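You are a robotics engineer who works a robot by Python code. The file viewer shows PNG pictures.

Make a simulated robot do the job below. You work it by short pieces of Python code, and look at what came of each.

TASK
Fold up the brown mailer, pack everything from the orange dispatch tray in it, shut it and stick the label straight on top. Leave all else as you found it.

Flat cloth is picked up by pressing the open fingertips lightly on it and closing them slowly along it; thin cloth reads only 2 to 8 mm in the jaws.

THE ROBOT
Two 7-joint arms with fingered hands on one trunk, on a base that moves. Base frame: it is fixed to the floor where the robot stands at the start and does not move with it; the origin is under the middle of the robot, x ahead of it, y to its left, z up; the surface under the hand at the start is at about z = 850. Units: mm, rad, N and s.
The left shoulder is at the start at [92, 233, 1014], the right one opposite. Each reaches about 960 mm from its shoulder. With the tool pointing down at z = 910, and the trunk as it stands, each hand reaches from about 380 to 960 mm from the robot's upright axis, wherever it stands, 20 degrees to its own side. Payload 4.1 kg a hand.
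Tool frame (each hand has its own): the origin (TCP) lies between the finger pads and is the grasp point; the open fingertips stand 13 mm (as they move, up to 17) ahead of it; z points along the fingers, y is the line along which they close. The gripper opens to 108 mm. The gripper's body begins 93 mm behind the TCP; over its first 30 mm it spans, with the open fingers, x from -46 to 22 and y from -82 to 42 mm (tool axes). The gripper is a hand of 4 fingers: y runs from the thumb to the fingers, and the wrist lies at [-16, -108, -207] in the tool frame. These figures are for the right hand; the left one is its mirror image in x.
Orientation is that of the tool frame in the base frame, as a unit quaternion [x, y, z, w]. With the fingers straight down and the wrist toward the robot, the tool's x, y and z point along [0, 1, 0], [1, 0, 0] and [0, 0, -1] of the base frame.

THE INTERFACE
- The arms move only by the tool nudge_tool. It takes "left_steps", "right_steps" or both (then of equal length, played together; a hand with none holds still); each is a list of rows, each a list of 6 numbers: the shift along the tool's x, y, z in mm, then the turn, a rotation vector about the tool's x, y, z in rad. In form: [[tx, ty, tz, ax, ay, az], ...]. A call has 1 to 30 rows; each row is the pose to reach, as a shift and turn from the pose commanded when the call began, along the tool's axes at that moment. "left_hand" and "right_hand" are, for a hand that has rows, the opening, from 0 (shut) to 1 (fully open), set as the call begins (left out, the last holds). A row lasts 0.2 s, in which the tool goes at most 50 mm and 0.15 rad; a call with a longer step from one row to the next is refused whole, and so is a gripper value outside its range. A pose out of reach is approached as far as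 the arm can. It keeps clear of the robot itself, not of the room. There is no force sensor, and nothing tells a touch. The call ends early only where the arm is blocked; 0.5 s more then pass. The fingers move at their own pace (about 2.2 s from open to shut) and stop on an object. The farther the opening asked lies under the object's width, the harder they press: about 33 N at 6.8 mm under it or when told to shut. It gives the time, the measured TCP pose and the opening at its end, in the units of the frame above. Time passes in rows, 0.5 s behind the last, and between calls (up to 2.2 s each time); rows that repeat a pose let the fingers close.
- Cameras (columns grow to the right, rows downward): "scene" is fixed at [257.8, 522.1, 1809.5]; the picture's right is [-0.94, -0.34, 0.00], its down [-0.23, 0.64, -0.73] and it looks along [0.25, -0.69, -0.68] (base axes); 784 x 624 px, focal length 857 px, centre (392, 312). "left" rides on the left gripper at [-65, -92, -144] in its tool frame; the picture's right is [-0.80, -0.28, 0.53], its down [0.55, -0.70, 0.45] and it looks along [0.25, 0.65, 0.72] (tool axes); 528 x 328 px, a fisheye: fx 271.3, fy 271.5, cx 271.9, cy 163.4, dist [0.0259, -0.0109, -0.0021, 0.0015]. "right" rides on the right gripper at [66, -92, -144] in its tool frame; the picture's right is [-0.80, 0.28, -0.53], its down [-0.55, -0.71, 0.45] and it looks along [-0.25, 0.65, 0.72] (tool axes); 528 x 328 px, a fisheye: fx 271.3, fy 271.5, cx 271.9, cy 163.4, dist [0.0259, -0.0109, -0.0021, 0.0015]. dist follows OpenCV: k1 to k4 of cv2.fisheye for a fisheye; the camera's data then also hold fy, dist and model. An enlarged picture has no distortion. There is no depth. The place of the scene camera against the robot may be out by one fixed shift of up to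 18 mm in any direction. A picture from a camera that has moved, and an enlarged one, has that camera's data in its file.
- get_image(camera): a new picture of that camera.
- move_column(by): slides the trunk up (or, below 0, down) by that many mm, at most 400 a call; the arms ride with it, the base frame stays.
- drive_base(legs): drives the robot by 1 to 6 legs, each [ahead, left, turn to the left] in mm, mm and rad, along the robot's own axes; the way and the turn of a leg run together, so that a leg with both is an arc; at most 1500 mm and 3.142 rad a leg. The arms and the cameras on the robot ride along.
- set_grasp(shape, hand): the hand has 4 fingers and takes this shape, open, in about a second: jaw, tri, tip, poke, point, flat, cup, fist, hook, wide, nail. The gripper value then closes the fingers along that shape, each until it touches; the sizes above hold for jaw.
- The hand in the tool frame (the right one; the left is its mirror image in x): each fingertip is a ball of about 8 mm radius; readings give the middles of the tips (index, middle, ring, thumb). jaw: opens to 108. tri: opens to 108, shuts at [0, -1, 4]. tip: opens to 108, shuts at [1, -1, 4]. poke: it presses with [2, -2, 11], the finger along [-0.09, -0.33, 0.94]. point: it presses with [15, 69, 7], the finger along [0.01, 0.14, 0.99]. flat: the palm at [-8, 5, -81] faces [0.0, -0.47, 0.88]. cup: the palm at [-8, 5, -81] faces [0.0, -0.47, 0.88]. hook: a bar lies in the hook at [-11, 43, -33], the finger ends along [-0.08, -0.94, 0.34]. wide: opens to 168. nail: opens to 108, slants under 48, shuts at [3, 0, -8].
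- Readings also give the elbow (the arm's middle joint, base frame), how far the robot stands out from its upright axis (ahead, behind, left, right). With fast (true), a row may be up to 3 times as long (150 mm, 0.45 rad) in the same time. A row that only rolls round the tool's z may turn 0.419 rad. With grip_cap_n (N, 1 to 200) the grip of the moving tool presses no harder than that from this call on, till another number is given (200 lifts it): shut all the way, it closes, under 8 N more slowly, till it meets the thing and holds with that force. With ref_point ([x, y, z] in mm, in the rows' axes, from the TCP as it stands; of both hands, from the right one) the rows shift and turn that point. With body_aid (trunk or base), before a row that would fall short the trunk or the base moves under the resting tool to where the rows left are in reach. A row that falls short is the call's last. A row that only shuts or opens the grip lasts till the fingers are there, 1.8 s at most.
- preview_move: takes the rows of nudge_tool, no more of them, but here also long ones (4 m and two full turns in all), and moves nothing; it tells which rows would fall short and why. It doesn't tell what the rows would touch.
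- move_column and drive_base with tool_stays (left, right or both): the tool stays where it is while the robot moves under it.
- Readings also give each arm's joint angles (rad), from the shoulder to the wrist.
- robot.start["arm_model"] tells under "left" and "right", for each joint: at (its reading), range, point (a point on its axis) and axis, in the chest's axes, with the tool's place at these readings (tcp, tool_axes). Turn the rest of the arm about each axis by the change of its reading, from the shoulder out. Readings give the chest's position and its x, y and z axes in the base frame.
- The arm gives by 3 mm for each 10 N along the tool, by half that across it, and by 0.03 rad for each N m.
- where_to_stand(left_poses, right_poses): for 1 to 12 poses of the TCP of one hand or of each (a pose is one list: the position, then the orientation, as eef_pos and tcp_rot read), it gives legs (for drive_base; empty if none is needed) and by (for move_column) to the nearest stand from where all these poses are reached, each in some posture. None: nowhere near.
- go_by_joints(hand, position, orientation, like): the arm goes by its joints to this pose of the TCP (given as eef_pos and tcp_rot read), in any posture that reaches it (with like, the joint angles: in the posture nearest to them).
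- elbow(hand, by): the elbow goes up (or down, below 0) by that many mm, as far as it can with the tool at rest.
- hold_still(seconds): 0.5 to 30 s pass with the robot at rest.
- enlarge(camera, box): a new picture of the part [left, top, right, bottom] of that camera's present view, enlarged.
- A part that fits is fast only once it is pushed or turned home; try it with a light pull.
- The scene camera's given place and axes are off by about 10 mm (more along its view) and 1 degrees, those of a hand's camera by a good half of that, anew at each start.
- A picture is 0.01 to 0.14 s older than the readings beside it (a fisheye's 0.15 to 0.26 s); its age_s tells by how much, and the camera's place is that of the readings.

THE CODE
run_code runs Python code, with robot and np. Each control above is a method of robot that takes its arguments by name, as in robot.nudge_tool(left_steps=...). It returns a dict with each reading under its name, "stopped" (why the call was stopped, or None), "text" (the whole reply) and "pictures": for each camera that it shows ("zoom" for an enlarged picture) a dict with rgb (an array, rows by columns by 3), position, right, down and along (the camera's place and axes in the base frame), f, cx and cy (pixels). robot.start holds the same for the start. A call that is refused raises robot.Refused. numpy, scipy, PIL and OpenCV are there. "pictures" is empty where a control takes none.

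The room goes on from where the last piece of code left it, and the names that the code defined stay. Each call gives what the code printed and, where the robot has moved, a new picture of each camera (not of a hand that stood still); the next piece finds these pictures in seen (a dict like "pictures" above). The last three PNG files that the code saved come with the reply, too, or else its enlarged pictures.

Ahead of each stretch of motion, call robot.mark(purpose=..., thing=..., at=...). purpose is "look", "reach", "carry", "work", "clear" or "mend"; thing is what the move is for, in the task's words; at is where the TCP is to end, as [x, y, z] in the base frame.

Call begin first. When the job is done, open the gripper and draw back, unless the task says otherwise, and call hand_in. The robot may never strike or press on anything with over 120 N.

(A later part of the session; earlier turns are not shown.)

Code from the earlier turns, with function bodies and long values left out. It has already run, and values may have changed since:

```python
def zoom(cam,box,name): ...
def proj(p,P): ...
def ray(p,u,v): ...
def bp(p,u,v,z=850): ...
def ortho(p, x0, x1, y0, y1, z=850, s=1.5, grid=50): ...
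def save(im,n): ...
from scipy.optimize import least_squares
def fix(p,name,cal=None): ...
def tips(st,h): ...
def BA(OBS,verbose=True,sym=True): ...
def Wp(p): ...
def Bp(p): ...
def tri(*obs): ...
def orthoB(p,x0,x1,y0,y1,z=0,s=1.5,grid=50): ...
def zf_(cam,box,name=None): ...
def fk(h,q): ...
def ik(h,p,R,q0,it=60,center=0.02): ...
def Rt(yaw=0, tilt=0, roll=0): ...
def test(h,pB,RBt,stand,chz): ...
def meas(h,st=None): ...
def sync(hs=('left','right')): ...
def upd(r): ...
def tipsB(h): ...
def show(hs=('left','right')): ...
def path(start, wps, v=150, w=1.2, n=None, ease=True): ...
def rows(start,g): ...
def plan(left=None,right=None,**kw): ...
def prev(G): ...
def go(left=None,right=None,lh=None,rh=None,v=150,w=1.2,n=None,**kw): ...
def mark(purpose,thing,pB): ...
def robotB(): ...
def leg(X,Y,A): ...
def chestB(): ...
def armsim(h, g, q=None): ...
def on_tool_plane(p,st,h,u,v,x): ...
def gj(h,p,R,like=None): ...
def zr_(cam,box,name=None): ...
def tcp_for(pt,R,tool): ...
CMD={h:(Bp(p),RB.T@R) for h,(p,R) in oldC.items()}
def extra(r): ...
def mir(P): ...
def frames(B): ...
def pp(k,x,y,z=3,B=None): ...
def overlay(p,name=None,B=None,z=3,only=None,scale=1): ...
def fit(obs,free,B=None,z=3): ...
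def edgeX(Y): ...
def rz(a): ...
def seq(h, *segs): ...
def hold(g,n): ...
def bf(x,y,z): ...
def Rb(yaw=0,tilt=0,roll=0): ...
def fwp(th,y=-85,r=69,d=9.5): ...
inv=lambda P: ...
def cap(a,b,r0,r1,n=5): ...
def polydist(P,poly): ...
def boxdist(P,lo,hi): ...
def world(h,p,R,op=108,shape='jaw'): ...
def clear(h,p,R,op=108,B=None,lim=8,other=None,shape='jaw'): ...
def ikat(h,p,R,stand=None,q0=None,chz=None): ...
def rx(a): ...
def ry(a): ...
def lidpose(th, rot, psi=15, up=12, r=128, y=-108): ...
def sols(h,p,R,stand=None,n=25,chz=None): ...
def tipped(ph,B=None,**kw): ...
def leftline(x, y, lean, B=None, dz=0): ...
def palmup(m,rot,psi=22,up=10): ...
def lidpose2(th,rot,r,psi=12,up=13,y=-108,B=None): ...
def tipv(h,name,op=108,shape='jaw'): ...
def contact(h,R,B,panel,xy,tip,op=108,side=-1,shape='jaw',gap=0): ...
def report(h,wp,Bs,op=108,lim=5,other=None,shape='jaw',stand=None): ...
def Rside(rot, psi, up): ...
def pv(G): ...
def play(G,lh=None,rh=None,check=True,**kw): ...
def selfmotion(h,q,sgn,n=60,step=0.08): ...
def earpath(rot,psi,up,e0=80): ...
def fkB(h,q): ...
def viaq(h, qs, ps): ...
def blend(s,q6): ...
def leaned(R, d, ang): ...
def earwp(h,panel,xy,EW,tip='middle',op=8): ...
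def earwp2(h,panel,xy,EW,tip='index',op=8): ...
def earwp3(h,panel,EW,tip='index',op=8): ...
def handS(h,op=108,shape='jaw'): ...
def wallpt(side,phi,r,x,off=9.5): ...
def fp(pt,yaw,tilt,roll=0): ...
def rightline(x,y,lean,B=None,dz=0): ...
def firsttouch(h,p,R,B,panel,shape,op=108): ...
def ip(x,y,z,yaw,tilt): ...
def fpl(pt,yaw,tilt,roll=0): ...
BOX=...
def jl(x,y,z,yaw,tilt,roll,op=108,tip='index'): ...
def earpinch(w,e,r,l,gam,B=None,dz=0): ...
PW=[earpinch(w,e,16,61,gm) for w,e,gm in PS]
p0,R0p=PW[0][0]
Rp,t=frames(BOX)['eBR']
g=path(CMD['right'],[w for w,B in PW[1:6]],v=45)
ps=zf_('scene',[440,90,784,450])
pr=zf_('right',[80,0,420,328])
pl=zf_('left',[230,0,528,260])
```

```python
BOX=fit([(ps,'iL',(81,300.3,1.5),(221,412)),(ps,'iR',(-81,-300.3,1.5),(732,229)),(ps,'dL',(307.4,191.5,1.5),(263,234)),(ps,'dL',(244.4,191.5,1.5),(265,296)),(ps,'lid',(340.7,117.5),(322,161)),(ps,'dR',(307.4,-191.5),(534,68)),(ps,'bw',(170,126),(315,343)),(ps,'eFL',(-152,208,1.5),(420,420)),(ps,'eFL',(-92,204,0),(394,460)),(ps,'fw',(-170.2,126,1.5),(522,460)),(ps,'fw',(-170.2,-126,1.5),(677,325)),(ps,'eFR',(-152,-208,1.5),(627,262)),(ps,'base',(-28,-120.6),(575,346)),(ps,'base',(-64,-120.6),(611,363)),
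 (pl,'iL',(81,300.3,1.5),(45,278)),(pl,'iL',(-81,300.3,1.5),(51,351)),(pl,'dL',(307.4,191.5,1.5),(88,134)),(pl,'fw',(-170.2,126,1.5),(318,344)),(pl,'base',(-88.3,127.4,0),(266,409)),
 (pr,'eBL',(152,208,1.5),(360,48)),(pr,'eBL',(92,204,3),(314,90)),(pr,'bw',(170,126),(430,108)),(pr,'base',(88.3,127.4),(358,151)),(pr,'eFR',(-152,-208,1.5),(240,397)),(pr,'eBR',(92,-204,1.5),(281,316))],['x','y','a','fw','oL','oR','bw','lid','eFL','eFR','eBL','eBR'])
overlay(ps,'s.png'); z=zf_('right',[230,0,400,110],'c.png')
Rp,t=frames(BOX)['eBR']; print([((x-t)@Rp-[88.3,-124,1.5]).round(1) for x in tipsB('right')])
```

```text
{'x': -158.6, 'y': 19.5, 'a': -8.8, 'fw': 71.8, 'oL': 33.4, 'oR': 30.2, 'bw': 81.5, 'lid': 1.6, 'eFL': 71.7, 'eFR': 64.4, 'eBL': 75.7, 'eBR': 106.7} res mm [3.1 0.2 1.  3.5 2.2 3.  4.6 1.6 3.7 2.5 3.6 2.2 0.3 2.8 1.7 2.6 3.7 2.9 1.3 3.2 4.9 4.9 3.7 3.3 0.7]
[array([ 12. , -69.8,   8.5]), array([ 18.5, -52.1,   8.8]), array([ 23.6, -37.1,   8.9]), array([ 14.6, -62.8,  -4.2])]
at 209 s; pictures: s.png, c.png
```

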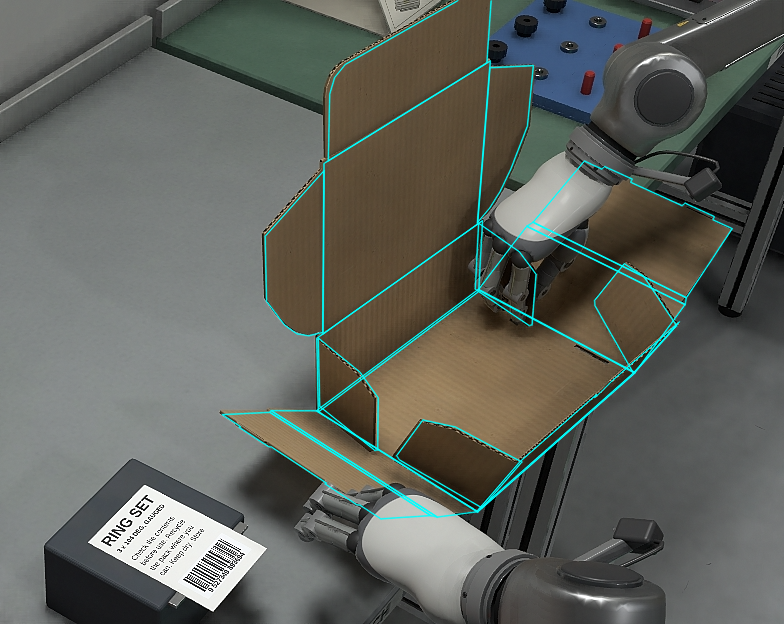

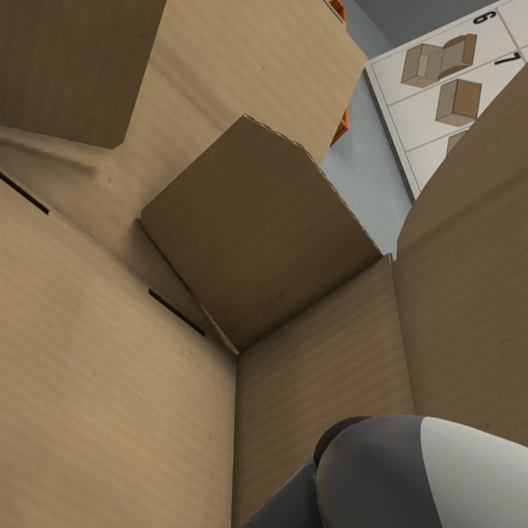

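```python
BOX.update(bw=82.5,lid=0.3)
WA=[jl(-50,282,84,0,24,-27),jl(-50,268,72,0,25,-30),jl(-48,239,102,0,26,-28),jl(-45,200,128,0,28,-22),jl(-42,160,139,0,30,-15)]
g=path(CMD['left'],WA,v=85); OT=world('right',*meas('right'),3)
C=[[c for c in clear('left',p,R,lim=18,other=OT) if c.split('/')[1][:2] not in('iL','sL','oL')] for p,R in g]
for i,(c,s) in enumerate(zip(C,armsim('left',g))): print(i,g[i][0].round(),inv(g[i][0]+g[i][1]@tipv('left','thumb')).round(),s[0].round(1),c)
print(clear('left',*WA[0],lim=10),clear('left',*WA[1],lim=10),pv({'left':g}))
```

```text
0 [-220.  316.   74.] [-162.  279.   48.] [ 0.6  1.5 -1.1  2.  -0.4 -0.3  2.4] []
1 [-222.  312.   58.] [-163.  273.   31.] [ 0.4  1.5 -0.9  2.  -0.5 -0.3  2.4] []
2 [-224.  296.   48.] [-162.  255.   21.] [ 0.3  1.4 -0.9  2.  -0.5 -0.3  2.3] []
3 [-225.  282.   61.] [-161.  242.   33.] [ 0.3  1.4 -0.9  2.1 -0.4 -0.4  2.2] []
4 [-226.  269.   77.] [-159.  228.   49.] [ 0.4  1.4 -0.9  2.1 -0.3 -0.5  2.2] []
5 [-227.  253.   89.] [-157.  214.   60.] [ 0.4  1.4 -1.   2.2 -0.2 -0.6  2.1] []
6 [-228.  236.   99.] [-155.  198.   69.] [ 0.5  1.4 -1.   2.2 -0.2 -0.7  2. ] []
7 [-229.  218.  106.] [-152.  182.   74.] [ 0.5  1.3 -1.   2.3 -0.2 -0.8  1.9] []
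8 [-229.  201.  110.] [-150.  166.   77.] [ 0.6  1.3 -1.1  2.3 -0.2 -0.9  1.8] []
9 [-230.  194.  110.] [-149.  160.   77.] [ 0.6  1.2 -1.1  2.3 -0.2 -1.   1.8] []
['index/iL 3', 'indextip/iL 7'] ['index/iL -2', 'indextip/iL 9'] (True, 'every row is in reach')
at 209 s; pictures: scene
```

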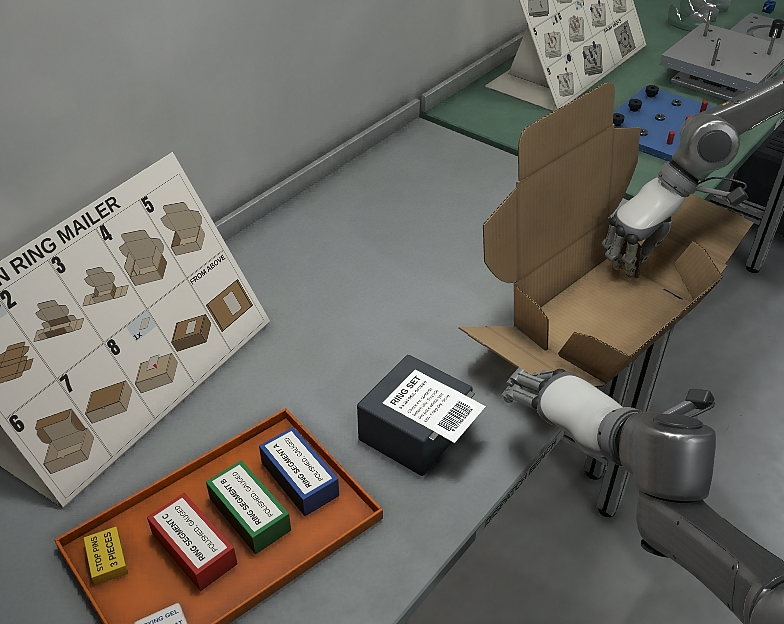

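```python
WA=[jl(-48,290,98,0,23,-24),jl(-50,286,78,0,24,-28),jl(-50,268,72,0,25,-30),jl(-48,239,102,0,26,-28),jl(-45,200,128,0,28,-22),jl(-42,160,139,0,30,-15)]
g=path(CMD['left'],WA,v=75)
print([[c for c in clear('left',p,R,lim=15,other=OT) if c.split('/')[1][:2] not in('iL','sL','oL')] for p,R in g[:5]])
mark('work','brown mailer: left side wall up, inner wall over',g[-1][0]); play({'left':g},lh=1.0); show()
print([inv(t).round(1) for t in tipsB('left')])
B=dict(BOX,oL=72,sL=8,iL=8,bw=86,eBL=86,eFL=84)
ps=zf_('scene',[460,170,740,430]); overlay(ps,'s.png',B); pr=zf_('right',[130,0,430,200]); overlay(pr,'c.png',B); pl=zf_('left',[150,0,528,300]); overlay(pl,'l.png',B)
```

```text
[[], [], [], [], []]
left t 212.7 tcp [-229.75  192.26  111.1 ] dev [-0.03 -1.87  0.69] rotdev [-0.35  0.2   0.04] open 105.6 
   q [ 0.83  1.35 -1.37  2.33 -0.25 -0.95  2.04] elbow [-552.  570.  301.] 
   tips [[-175.8, 182.0, 139.6], [-171.8, 200.3, 135.1], [-171.2, 219.3, 133.6], [-281.4, 198.4, 79.3]] 
   tool tips [[-9.4, 61.0, 3.9], [9.8, 62.3, 4.0], [28.4, 62.1, -0.3], [6.7, -60.6, 1.1]]
right t 212.7 tcp [-143.13  -86.29   26.1 ] dev [-0.58 -0.53  3.58] rotdev [-0.48 -0.46 -0.02] open 0.0 
   q [ 1.52  0.79 -1.87  1.35 -0.9   0.44  2.35] elbow [-398. -402.  378.] 
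   tips [[-148.5, -79.7, 22.2], [-132.0, -86.6, 24.3], [-118.3, -94.3, 29.9], [-147.3, -94.2, 24.3]] 
   tool tips [[7.9, 3.9, 3.1], [-10.1, 4.2, 2.8], [-26.2, 2.6, -1.2], [0.8, -8.9, 1.9]]
[array([-42. , 158. , 139.6]), array([-40.8, 176.6, 135.1]), array([-43.2, 195.5, 133.6]), array([-148.8,  157.9,   79.3])]
at 213 s; pictures: scene, left, s.png, c.png, l.png
```

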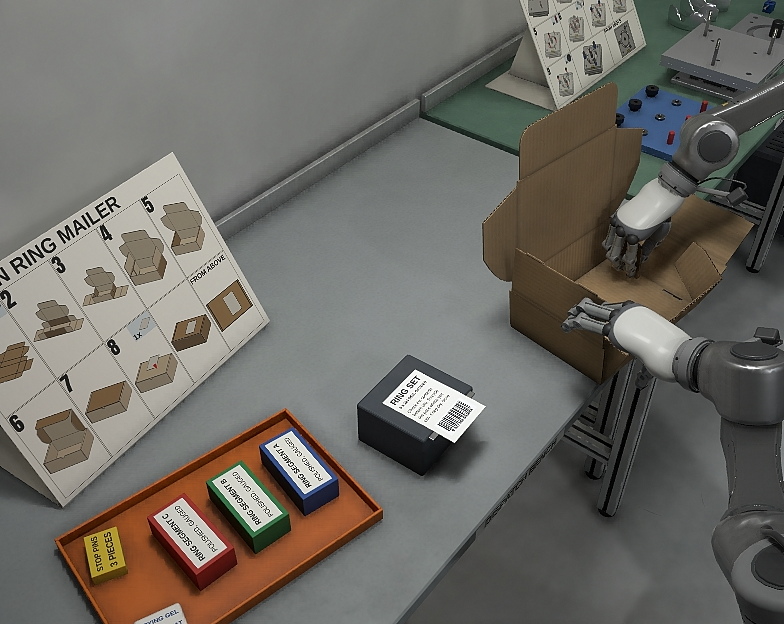

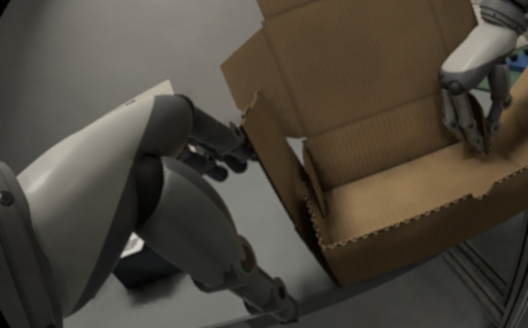

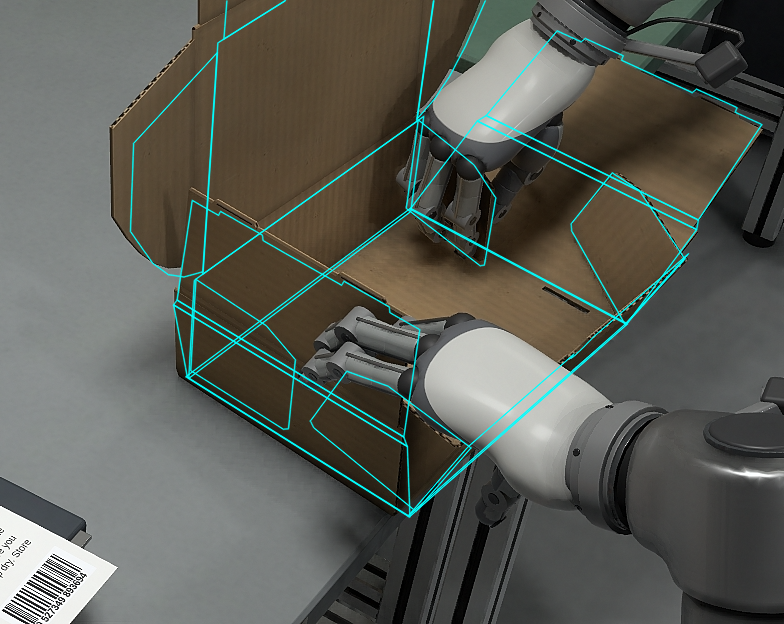

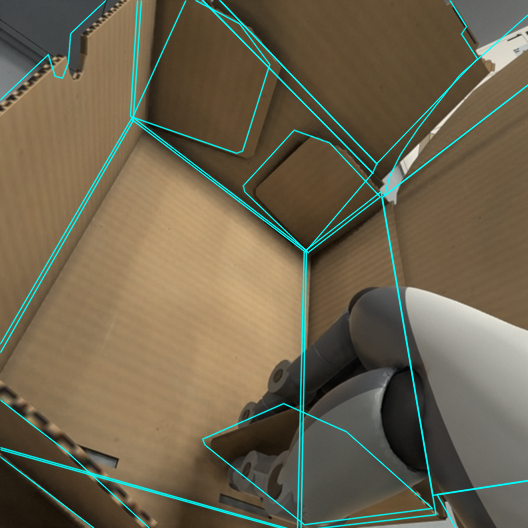

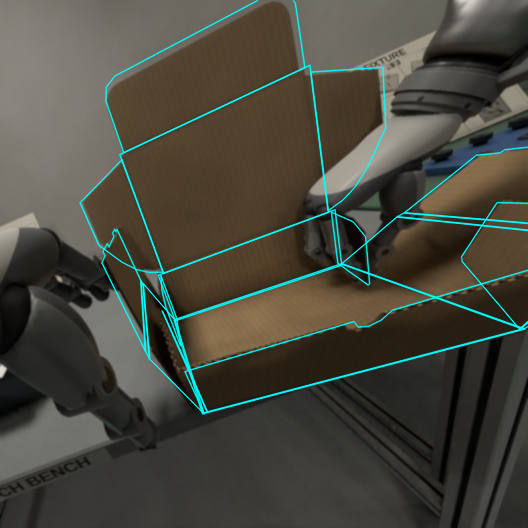

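```python
def fitB(obs,free,B,tie=()):
    B=dict(B)
    def mk(x):
        b=dict(B); b.update(zip(free,map(float,x)))
        for a_,b_ in tie: b[a_]=b[b_]
        if 'roll' in free or 'pitch' in free: b['z']=127*abs(np.sin(np.radians(b['roll'])))+(88*np.sin(np.radians(b['pitch'])) if b['pitch']>0 else 50*np.sin(np.radians(-b['pitch'])))
        return b
    def res(x):
        T=frames(mk(x)); r=[]
        for p,k,xy,uv in obs:
            R,t=T[k]; X=Wp(R@np.array([xy[0],xy[1],xy[2] if len(xy)>2 else 3])+t); r+=list((proj(p,X)-uv)*np.linalg.norm(X-p['position'])/p['f'])
        return np.r_[r,(x-np.array([B[k] for k in free]))*0.02]
    s=least_squares(res,np.array([B[k] for k in free],float)+1e-2,loss='soft_l1',f_scale=2); b=mk(s.x)
    print({k:round(b[k],1) for k in free},'res',np.linalg.norm(s.fun[:2*len(obs)].reshape(-1,2),axis=1).round(1)); return b
B=fitB([(ps,'iL',(81,300.3,1.5),(192,190)),(ps,'oL',(88,127.4,0),(178,371)),(ps,'oL',(-88,127.4,0),(403,514)),(ps,'oL',(88,210.5,0),(174,290)),(ps,'dL',(307.4,191.5,1.5),(111,128)),(ps,'dL',(244.4,191.5,1.5),(113,217)),(ps,'iR',(-81,-300.3,1.5),(763,129)),(ps,'fw',(-170.2,-126,1.5),(688,260)),(ps,'base',(-28,-120.6),(543,287)),(ps,'base',(-64,-120.6),(588,311)),
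 (pr,'base',(86.8,126),(308,256)),(pr,'base',(-86.8,126),(147,135)),(pr,'fw',(-159,0,1.5),(75,78)),(pr,'eFL',(-152,208,3),(281,66)),(pr,'eFL',(-95,208,3),(254,152)),(pr,'eBL',(152,208,3),(309,138)),(pr,'eBL',(95,208,3),(256,186)),(pr,'iL',(81,300.3,3),(491,70)),(pr,'bw',(170,126),(396,198)),
 (pl,'base',(-88.3,127.4,0),(202,411)),(pl,'fw',(-170.2,126,1.5),(185,376)),(pl,'dL',(307.4,191.5,1.5),(81,204)),(pl,'iL',(81,300.3,1.5),(115,232))],['x','y','a','roll','fw','oL','sL','bw','eFL','eBL'],dict(B,lid=0.3),tie=[('iL','sL')])
overlay(pr,'c.png',B); overlay(ps,'s.png',B)
```

```text
{'x': -153.8, 'y': 18.5, 'a': -10.3, 'roll': -0.1, 'fw': 69.7, 'oL': 79.3, 'sL': 1.3, 'bw': 83.9, 'eFL': 82.8, 'eBL': 83.0} res [5.7 0.9 6.1 1.2 0.1 1.  1.5 1.1 1.4 0.9 3.1 9.1 4.8 3.1 2.2 3.2 1.8 3.7 7.2 4.6 6.1 6.8 9.2]
at 213 s; pictures: c.png, s.png
```

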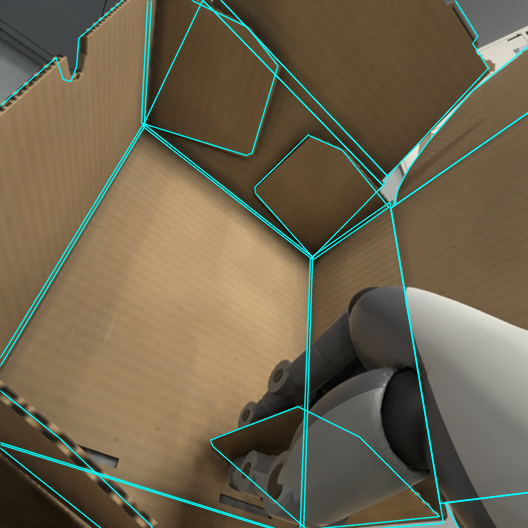

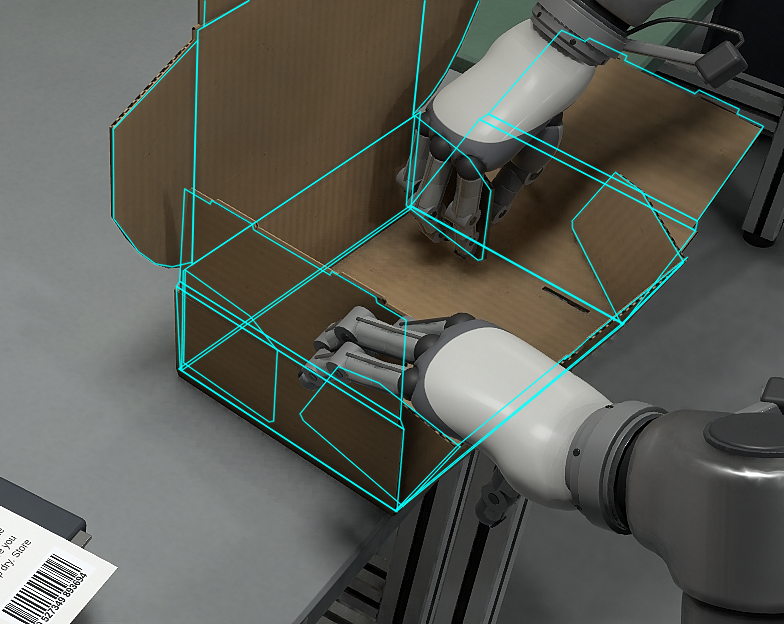

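```python
BOX=dict(B,x=-155.5,y=19.5,roll=0,z=0)
pR,RR=CMD['right']; thz=(pR+RR@np.array([0.8,-8.9,1.9]))[2]; print(thz)
tR=pR+rz(BOX['a'])@[-2,0,0]+[0,0,3-thz]
gr=path(CMD['right'],[(tR,RR)],n=4)
gl=[CMD['left']]*3+path(CMD['left'],[jl(-40,124,138,0,31,-10)],n=4)
play({'left':gl,'right':gr}); show()
print([inv(t).round(1) for t in tipsB('left')],[inv(t).round(1) for t in tipsB('right')])
B=dict(BOX,oL=88,sL=12,iL=12,bw=91,eBL=90,eFL=90)
ps=zf_('scene',[460,170,740,430]); overlay(ps,'s.png',B); pr=zf_('right',[130,0,430,200]); overlay(pr,'c.png',B); pl=zf_('left',[150,0,528,300]); overlay(pl,'l.png',B)
```

```text
20.6471030699607
left t 214.6 tcp [-227.47  161.73  110.1 ] dev [-1.81 -0.61  1.38] rotdev [-0.17  0.19  0.22] open 105.6 
   q [ 0.9   1.24 -1.43  2.33 -0.24 -1.08  1.93] elbow [-519.  551.  288.] 
   tips [[-172.6, 149.8, 141.0], [-170.2, 166.5, 136.4], [-169.2, 185.6, 136.7], [-278.0, 171.6, 77.4]] 
   tool tips [[-7.6, 63.6, 3.0], [9.8, 62.3, 4.0], [28.4, 62.1, -0.3], [6.7, -60.6, 1.1]]
right t 214.6 tcp [-143.98  -85.61   17.1 ] dev [ 0.54 -0.21 12.22] rotdev [-0.02 -0.72 -0.25] open 0.6 
   q [ 1.5   0.78 -1.87  1.34 -0.9   0.42  2.34] elbow [-396. -404.  370.] 
   tips [[-149.3, -79.0, 13.2], [-133.4, -86.8, 16.3], [-119.0, -94.6, 20.9], [-148.1, -93.5, 15.2]] 
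   tool tips [[7.9, 3.9, 3.1], [-10.0, 3.2, 1.8], [-26.7, 1.9, -1.1], [0.8, -8.9, 1.9]]
[array([-40.1, 125.1, 141. ]), array([-40.8, 142. , 136.4]), array([-43.3, 160.9, 136.7]), array([-147.7,  127.7,   77.4])] [array([ 23.7, -95.8,  13.2]), array([  40.8, -100.6,   16.3]), array([  56.3, -105.7,   20.9]), array([  27.5, -109.9,   15.2])]
at 215 s; pictures: scene, right, left, s.png, c.png, l.png
```

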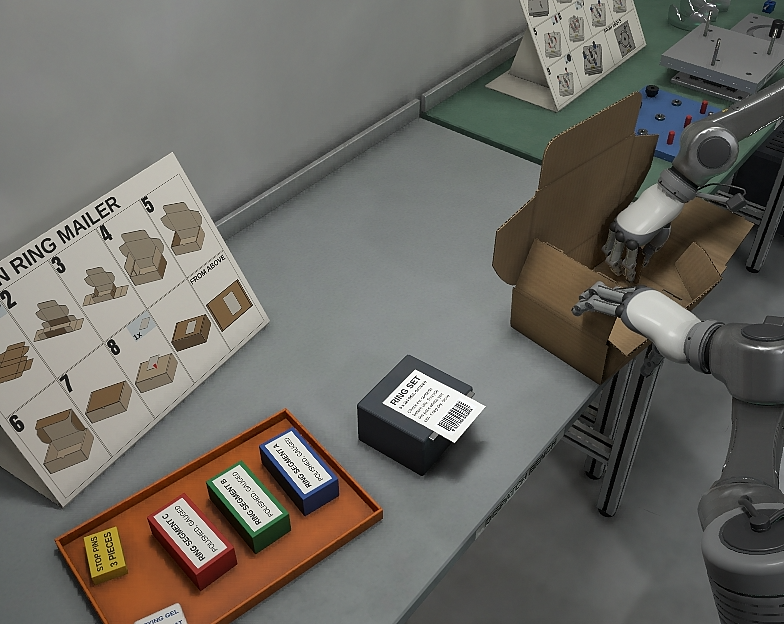

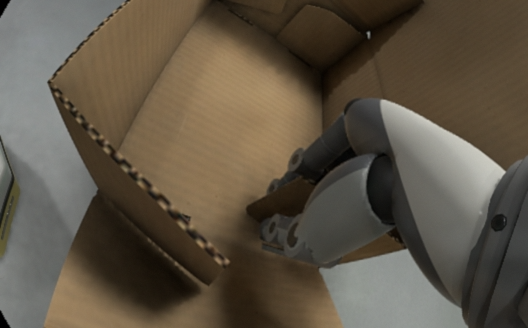

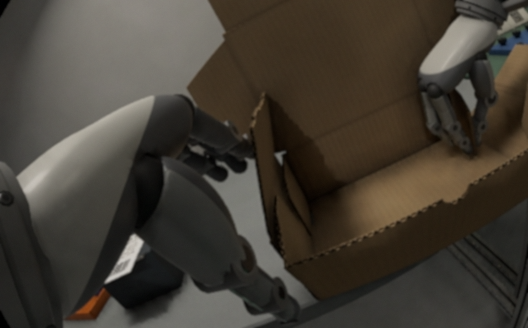

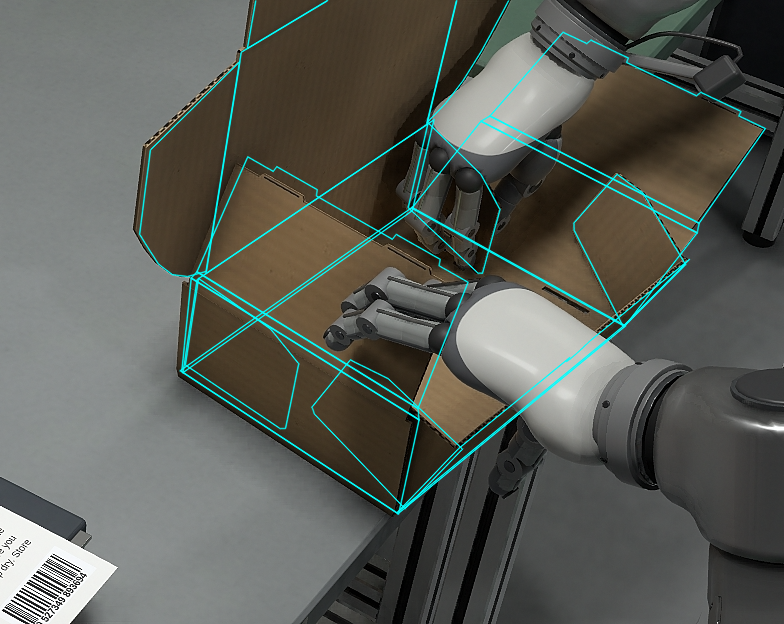

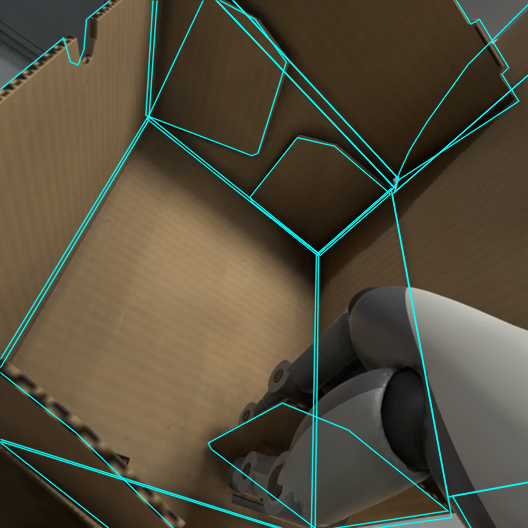

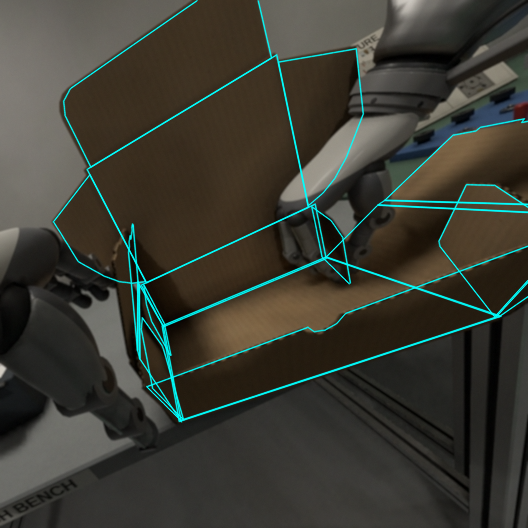

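```python
B=fitB([(ps,'iL',(81,300.3,0),(249,166)),(ps,'iL',(60,304,0),(265,169)),(ps,'iL',(29,304,0),(305,193)),(ps,'iL',(-29,304,0),(390,242)),(ps,'iL',(-60,304,0),(433,268)),(ps,'oL',(88,127.4,0),(178,374)),(ps,'oL',(-88,127.4,0),(400,514)),(ps,'oL',(88,210.5,0),(183,281)),(ps,'oL',(-88,210.5,0),(411,421)),(ps,'dL',(307.4,191.5,1.5),(145,147)),(ps,'dL',(244.4,191.5,1.5),(134,230)),(ps,'iR',(-81,-300.3,1.5),(764,131)),(ps,'fw',(-170.2,-126,1.5),(688,262)),(ps,'fw',(-170.2,126,1.5),(460,449)),(ps,'base',(-28,-120.6),(543,287)),(ps,'base',(-64,-120.6),(588,311)),
 (pr,'fw',(-159,0,1.5),(84,64)),(pr,'eFL',(-152,208,3),(288,62)),(pr,'eBL',(152,208,3),(300,136)),(pr,'iL',(81,300.3,3),(508,103))],['x','y','a','fw','oL','sL','bw','eFL','eBL'],dict(B,lid=0),tie=[('iL','sL')])
BOX=B; Rp,t=frames(BOX)['iL']; print([((x-t)@Rp-[0,217.3,1.5]).round(1) for x in tipsB('left')])
overlay(ps,'s.png'); z=zf_('scene',[500,230,640,390],'a.png'); z=zf_('left',[220,70,360,300],'l.png')
```

```text
{'x': -155.3, 'y': 19.5, 'a': -10.2, 'fw': 70.7, 'oL': 83.6, 'sL': 15.6, 'bw': 90.3, 'eFL': 85.6, 'eBL': 89.1} res [5.8 3.4 3.5 1.7 2.4 0.4 3.3 2.8 4.1 1.  0.6 1.7 2.3 1.3 0.2 1.  3.5 0.7 1.1 4.3]
[array([-40.2,  50. , -11.5]), array([-40.9,  38.8, -24.9]), array([-43.3,  31.1, -42.2]), array([-147.8,   -8.9,   12.6])]
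at 215 s; pictures: s.png, a.png, l.png
```

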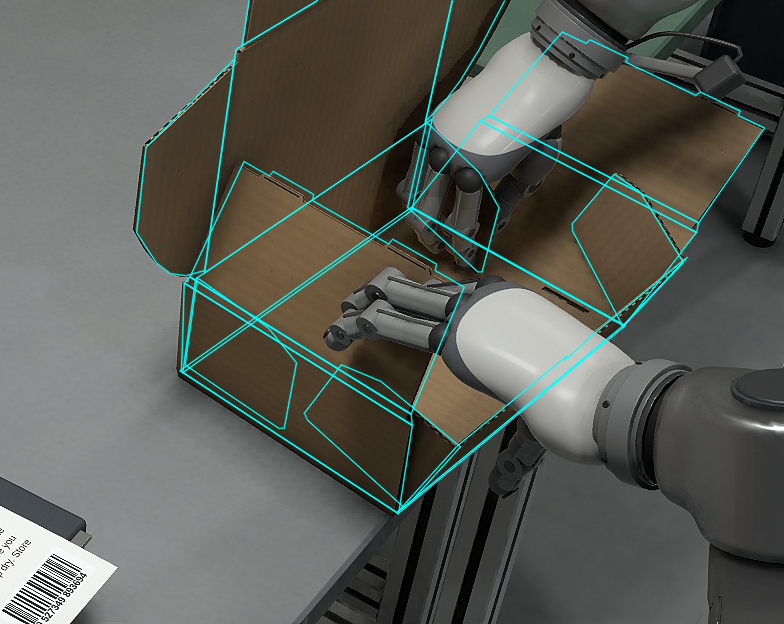

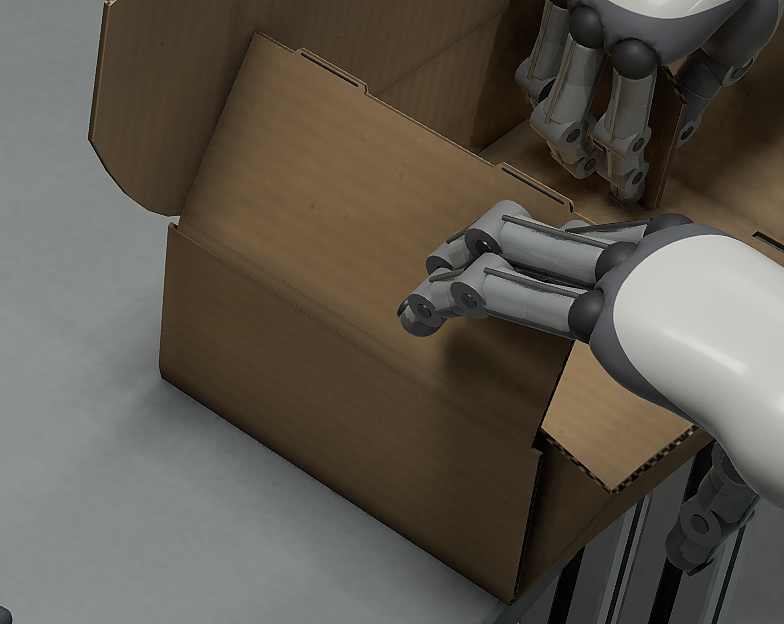

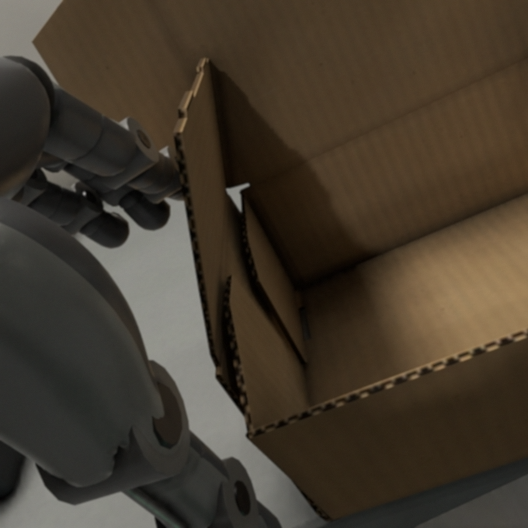

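```python
from scipy.optimize import brentq
def rollpt(side,psi,s,x,phi=90,off=9.5,B=None,split=0.5):
    k='L' if side>0 else 'R'; B=dict(B or BOX); B['o'+k]=phi; B['s'+k]=psi*split; B['i'+k]=psi*(1-split)
    return pp('i'+k,x,side*(217.3+s),1.5-off,B),B
def jp(h,pt,yaw,tilt,roll,op,tip='index'): R=Rb(yaw,tilt,roll); return tcp_for(pt,R,tipv(h,tip,op)),R
def thumbB(h,w,op): return inv(w[0]+w[1]@tipv(h,'thumb',op))
OT=world('right',*meas('right'),3)
C1=[]
for psi,phi,tl,rl in((46,88,30,-3),(62,90,30,3)):
    pt,B=rollpt(1,psi,50,-40,phi); w=jp('left',pt,0,tl,rl,108); C1.append(w); print(psi,inv(pt).round(),thumbB('left',w,108).round(),clear('left',*w,108,B,7,OT))
g1=path(CMD['left'],C1,v=55)
g2=[]
for psi,op,tx,rl in((66,86,-126,4),(71,76,-112,5),(76,66,-101,6),(83,64,-97,8),(91,64,-96.5,11),(99,64,-96.5,15),(106,64,-96.5,19)):
    pt,B=rollpt(1,psi,50,-40,90); B['fw']=np.interp(tx,[-126,-98],[71,90]); B['eFL']=90
    tl=brentq(lambda t:thumbB('left',jp('left',pt,-4,t,rl,op),op)[0]-tx,0,70); w=jp('left',pt,-4,tl,rl,op); g2.append(w)
    print(psi,op,round(tl),inv(pt).round(),thumbB('left',w,op).round(),clear('left',*w,op,B,7,OT))
print(len(g1),pv({'left':g1+g2})); print([s[0].round(1).tolist() for s in armsim('left',g1+g2)[::3]])
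```

```text
46 [-40. 100. 133.] [-147.  113.   73.] ['index/iL 5', 'indextip/iL 0']
62 [-40.  84. 122.] [-147.  103.   64.] ['index/iL 6', 'indextip/iL 0']
66 86 31 [-40.  82. 119.] [-126.  106.   71.] ['index/iL 6', 'indextip/iL 0', 'thumb/fw 6', 'thumbtip/fw 4']
71 76 37 [-40.  79. 115.] [-112.  103.   64.] ['index/iL 6', 'indextip/iL 0', 'thumbtip/fw 4']
76 66 41 [-40.  77. 111.] [-101.   99.   62.] ['index/iL 6', 'indextip/iL 0', 'middletip/iL 6', 'thumbtip/fw 1']
83 64 43 [-40.  74. 105.] [-97.  98.  55.] ['index/iL 6', 'indextip/iL 0', 'middletip/iL 5', 'thumbtip/fw -1']
91 64 44 [-40.  72.  98.] [-97.  99.  49.] ['index/iL 6', 'indextip/iL 0', 'middletip/iL 3', 'thumb/fw 7', 'thumbtip/fw -1']
99 64 43 [-40.  71.  91.] [-96. 101.  43.] ['index/iL 7', 'indextip/iL 0', 'middletip/iL 2', 'ringtip/iL 7', 'thumb/fw 7', 'thumbtip/fw -1']
106 64 43 [-40.  71.  84.] [-96. 104.  39.] ['index/iL 7', 'indextip/iL 0', 'middletip/iL 1', 'ringtip/iL 5', 'thumb/fw 7', 'thumbtip/fw -1']
4 (True, 'every row is in reach')
[[0.9, 1.2, -1.4, 2.3, -0.2, -1.1, 1.9], [0.9, 1.0, -1.4, 2.3, -0.2, -1.3, 1.6], [0.8, 1.0, -1.4, 2.2, -0.5, -1.2, 1.6], [0.7, 0.9, -1.4, 2.1, -0.6, -1.2, 1.5]]
at 215 s; pictures: scene
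```

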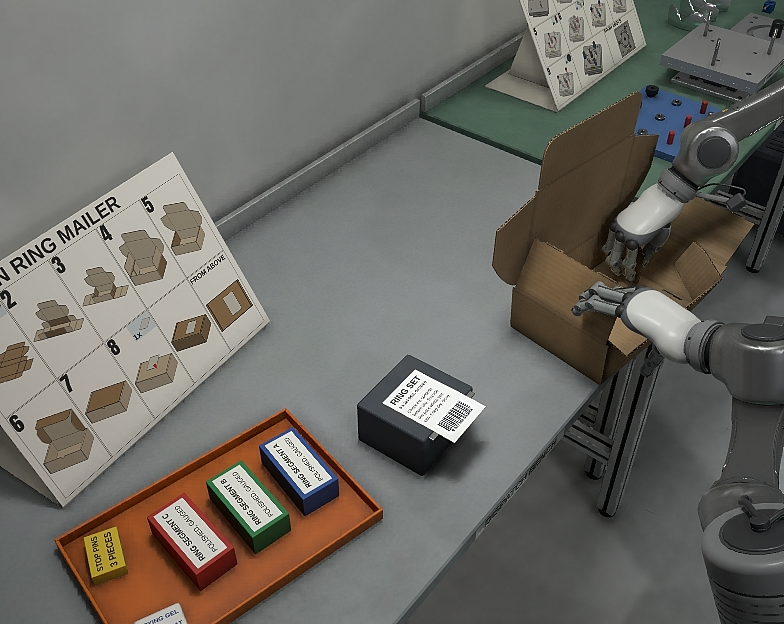

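```python
OPC=58; g2=[]
for psi,op,tx,rl in((65,86,-126,4),(69,76,-114,5),(73,66,-104,6),(78,OPC,-98,7),(84,OPC,-96.5,9),(91,OPC,-96.5,12),(99,OPC,-96.5,16),(106,OPC,-96.5,20)):
    pt,B=rollpt(1,psi,50,-40,90)
    tl=brentq(lambda t:thumbB('left',jp('left',pt,-4,t,rl,op),op)[0]-tx,0,70); g2.append(jp('left',pt,-4,tl,rl,op)); print(psi,round(tl),thumbB('left',g2[-1],op).round(),end='; ')
mark('work','brown mailer: roll the left inner wall over the ears',g2[-1][0])
play({'left':g1}); play({'left':g2[:5]},lh=OPC/108); show()
print([inv(t).round(1) for t in tipsB('left')])
B=dict(BOX,oL=90,sL=42,iL=42,fw=89,eFL=90)
ps=zf_('scene',[480,200,730,410]); overlay(ps,'s.png',B); pr=zf_('right',[100,0,430,200]); overlay(pr,'c.png',B); pl=zf_('left',[200,60,420,300],'l.png')
```

```text
65 31 [-126.  106.   71.]; 69 35 [-114.  103.   68.]; 73 37 [-104.  101.   68.]; 78 37 [-98.  98.  70.]; 84 39 [-96.  97.  63.]; 91 38 [-96.  97.  58.]; 99 38 [-96.  99.  52.]; 106 38 [-96. 102.  48.]; left t 217.4 tcp [-210.22  116.95   87.9 ] dev [-1.82 -1.73  1.46] rotdev [-0.31  0.26  0.09] open 67.5 
   q [ 0.97  1.03 -1.56  2.23 -0.4  -1.27  1.69] elbow [-467.  495.  248.] 
   tips [[-177.5, 96.7, 108.6], [-178.6, 116.0, 107.8], [-177.5, 132.5, 113.8], [-238.7, 132.2, 60.5]] 
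   tool tips [[-8.4, 42.5, 5.4], [9.7, 35.8, 4.6], [26.7, 35.6, 0.0], [3.6, -42.1, 2.6]]
right t 217.4 tcp [-143.92  -85.8    17.2 ] dev [ 0.6  -0.4  12.32] rotdev [-0.03 -0.71 -0.1 ] open 0.6 
   q [ 1.5   0.78 -1.87  1.34 -0.9   0.43  2.34] elbow [-399. -403.  369.] 
   tips [[-149.3, -79.2, 13.3], [-133.4, -87.0, 16.4], [-118.9, -94.7, 21.0], [-148.1, -93.7, 15.3]] 
   tool tips [[7.9, 3.9, 3.1], [-10.0, 3.2, 1.8], [-26.7, 1.9, -1.1], [0.8, -8.9, 1.9]]
[array([-35.7,  72. , 108.6]), array([-40.1,  90.8, 107.8]), array([-42. , 107.3, 113.8]), array([-102.2,   96.1,   60.5])]
at 217 s; pictures: scene, left, s.png, c.png, l.png
```

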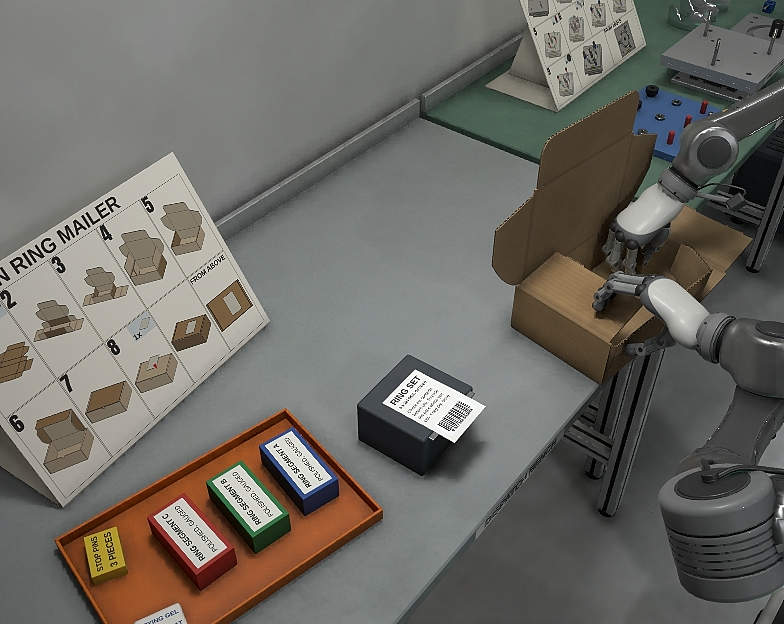

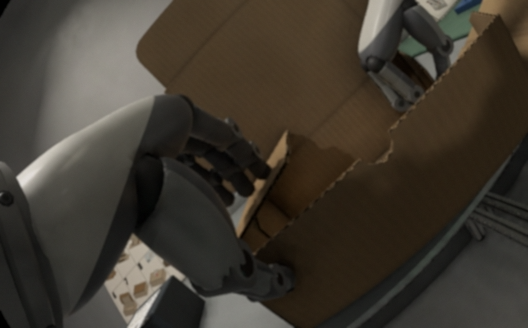

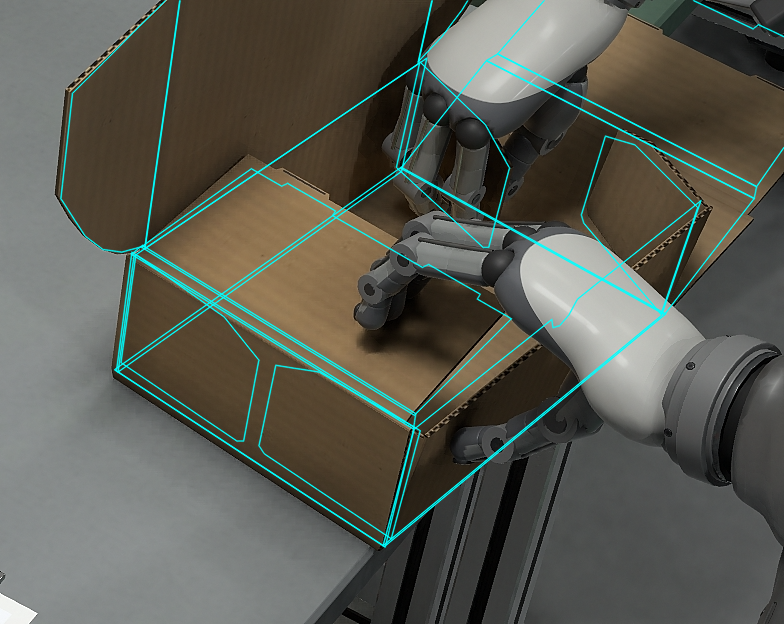

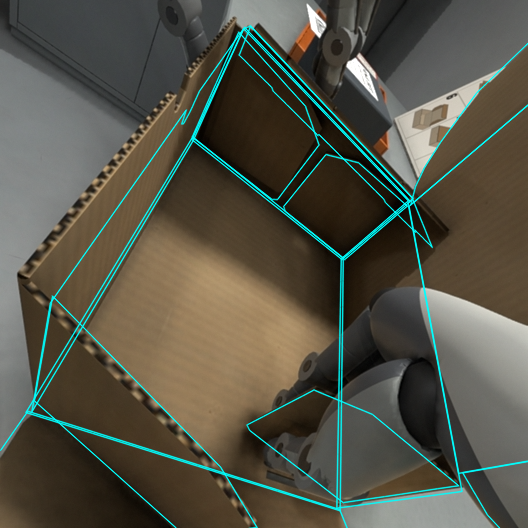

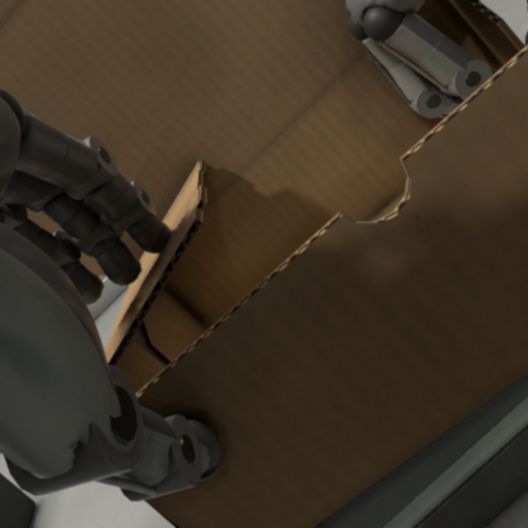

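```python
ex=rz(BOX['a'])@np.array([1.,0,0])
g=[(p+ex*d+[0,0,-z],R) for (p,R),d,z in zip(g2[5:],(2.5,4.5,5.5),(1,2,3))]
play({'left':g}); show(['left'])
print([inv(t).round(1) for t in tipsB('left')])
B=dict(BOX,oL=90,sL=53,iL=53,fw=89,eFL=90,oR=14)
ps=zf_('scene',[480,200,730,410]); overlay(ps,'s.png',B); pr=zf_('right',[170,0,400,160],'c.png'); pl=zf_('scene',[570,310,650,390],'l.png')
```

```text
left t 218.6 tcp [-204.6   114.11   72.4 ] dev [-1.65 -3.84  6.29] rotdev [-0.34  0.27  0.11] open 53.1 
   q [ 1.01  0.96 -1.64  2.19 -0.4  -1.36  1.55] elbow [-448.  478.  244.] 
   tips [[-179.8, 92.5, 86.8], [-176.4, 110.8, 91.1], [-176.0, 127.2, 99.3], [-226.6, 130.8, 51.0]] 
   tool tips [[-9.1, 34.6, 3.3], [9.8, 32.3, 4.3], [27.6, 30.9, 0.2], [3.0, -34.7, 3.2]]
[array([-37.1,  67.6,  86.8]), array([-37. ,  86.1,  91.1]), array([-39.5, 102.3,  99.3]), array([-90.1,  96.9,  51. ])]
at 219 s; pictures: scene, left, s.png, c.png, l.png
```

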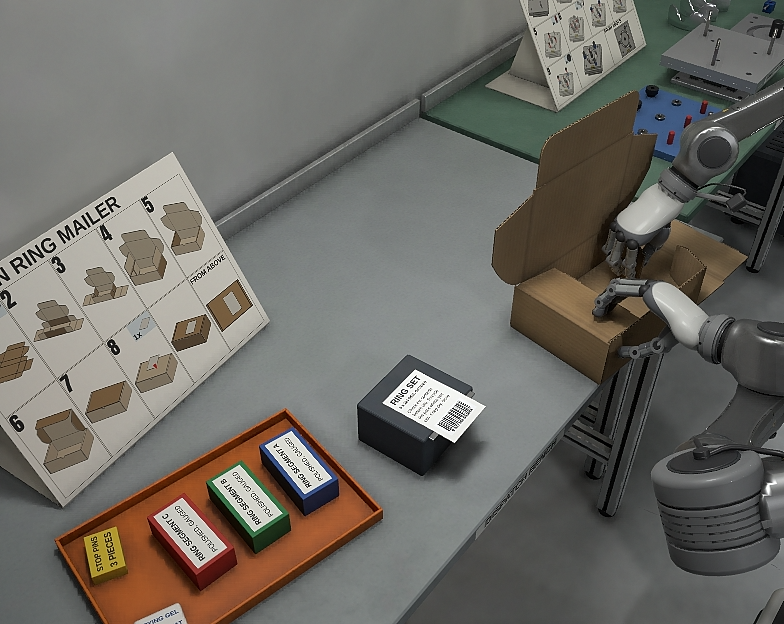

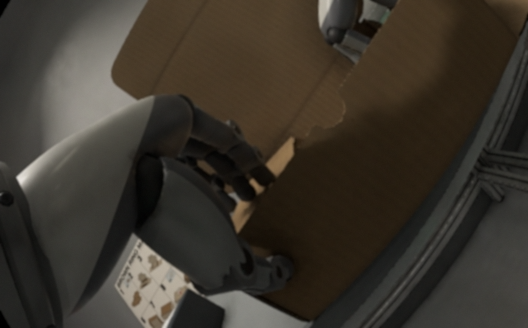

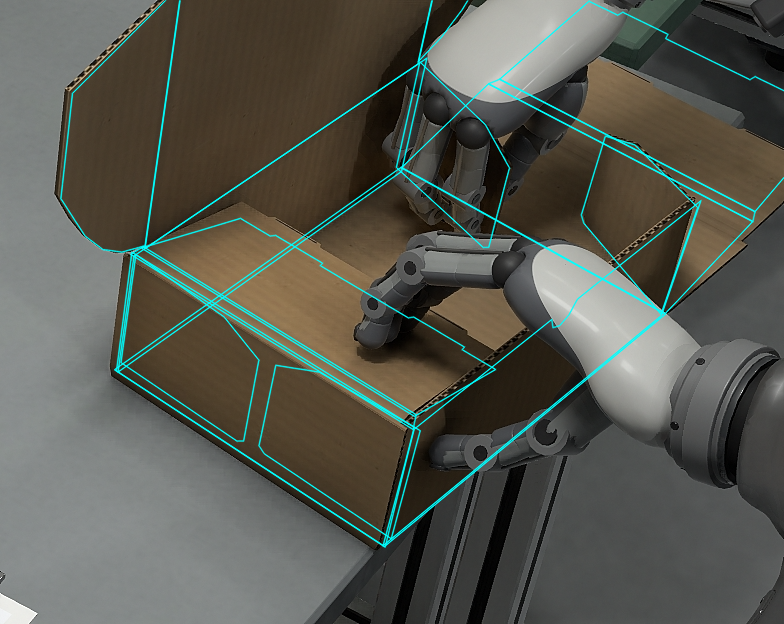

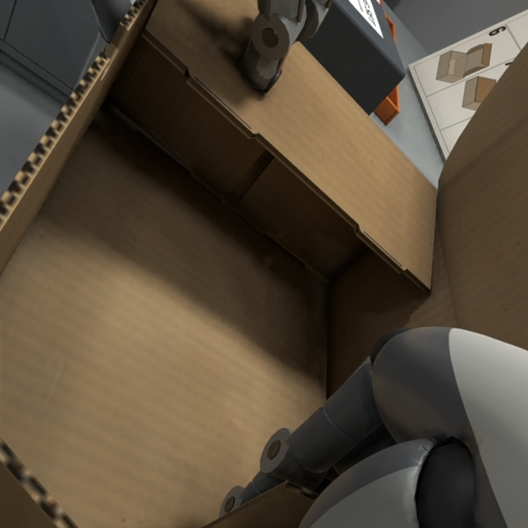

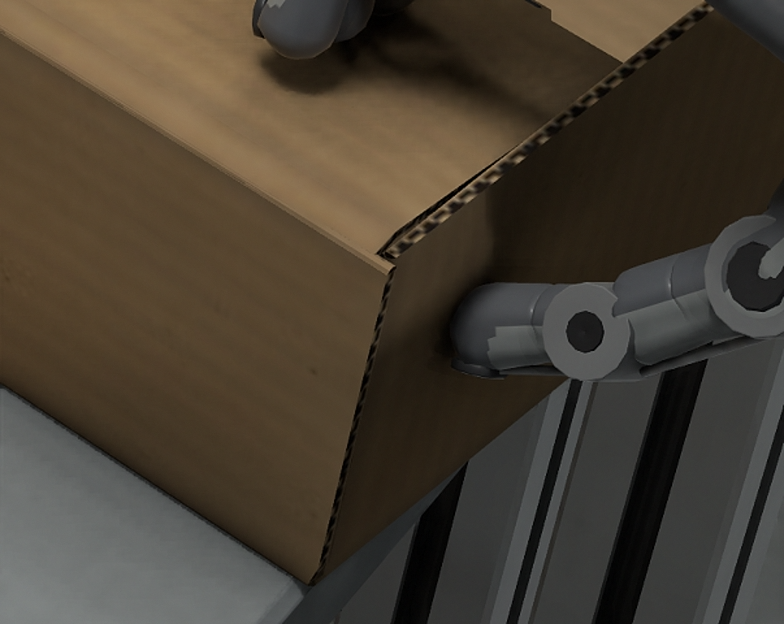

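```python
B=fitB([(ps,'iL',(81,300.3,0),(242,203)),(ps,'iL',(29,304,0),(319,243)),(ps,'iL',(-60,304,0),(467,332)),(ps,'oL',(88,127.4,0),(112,375)),(ps,'oL',(-88,127.4,0),(376,547)),(ps,'oL',(88,210.5,0),(126,254)),(ps,'oL',(-88,210.5,0),(405,428)),(ps,'dL',(307.4,191.5,1.5),(66,89)),(ps,'dL',(244.4,191.5,1.5),(56,193)),(ps,'fw',(-170.2,-126,1.5),(695,200)),(ps,'eFR',(-152,-208,1.5),(612,135)),(ps,'oR',(-88,-210.5),(741,247)),
 (pr,'iL',(81,300.3,0),(431,290)),(pr,'iL',(29,304,0),(358,233)),(pr,'iL',(-29,304,0),(251,139)),(pr,'iL',(-81,300.3,0),(147,35)),(pr,'base',(86.8,126),(329,281))],['x','y','a','fw','oL','sL','iL','bw','oR','eFR'],dict(B,sL=70,iL=30,oR=3))
BOX=B; overlay(ps,'s.png'); overlay(pr,'c.png')
Rp,t=frames(BOX)['iL']; print([((x-t)@Rp-[0,217.3,1.5]).round(1) for x in tipsB('left')],[inv(t).round(1) for t in tipsB('left')])
```

```text
{'x': -153.5, 'y': 19.8, 'a': -10.3, 'fw': 90.7, 'oL': 89.9, 'sL': 29.9, 'iL': 71.5, 'bw': 90.3, 'oR': -0.9, 'eFR': 59.5} res [1.9 2.  2.3 2.3 0.9 1.  0.5 0.6 1.4 0.8 0.6 0.6 1.5 1.6 1.8 2.9 0.9]
[array([-38.9,  56.8,  -7.7]), array([-38.8,  37.8,  -8.2]), array([-41.3,  20.3, -13.1]), array([-91.8,  35.2,  33.2])] [array([-38.9,  66.9,  86.8]), array([-38.8,  85.5,  91.1]), array([-41.3, 101.7,  99.3]), array([-91.8,  96.2,  51. ])]
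at 219 s; pictures: s.png, c.png
```

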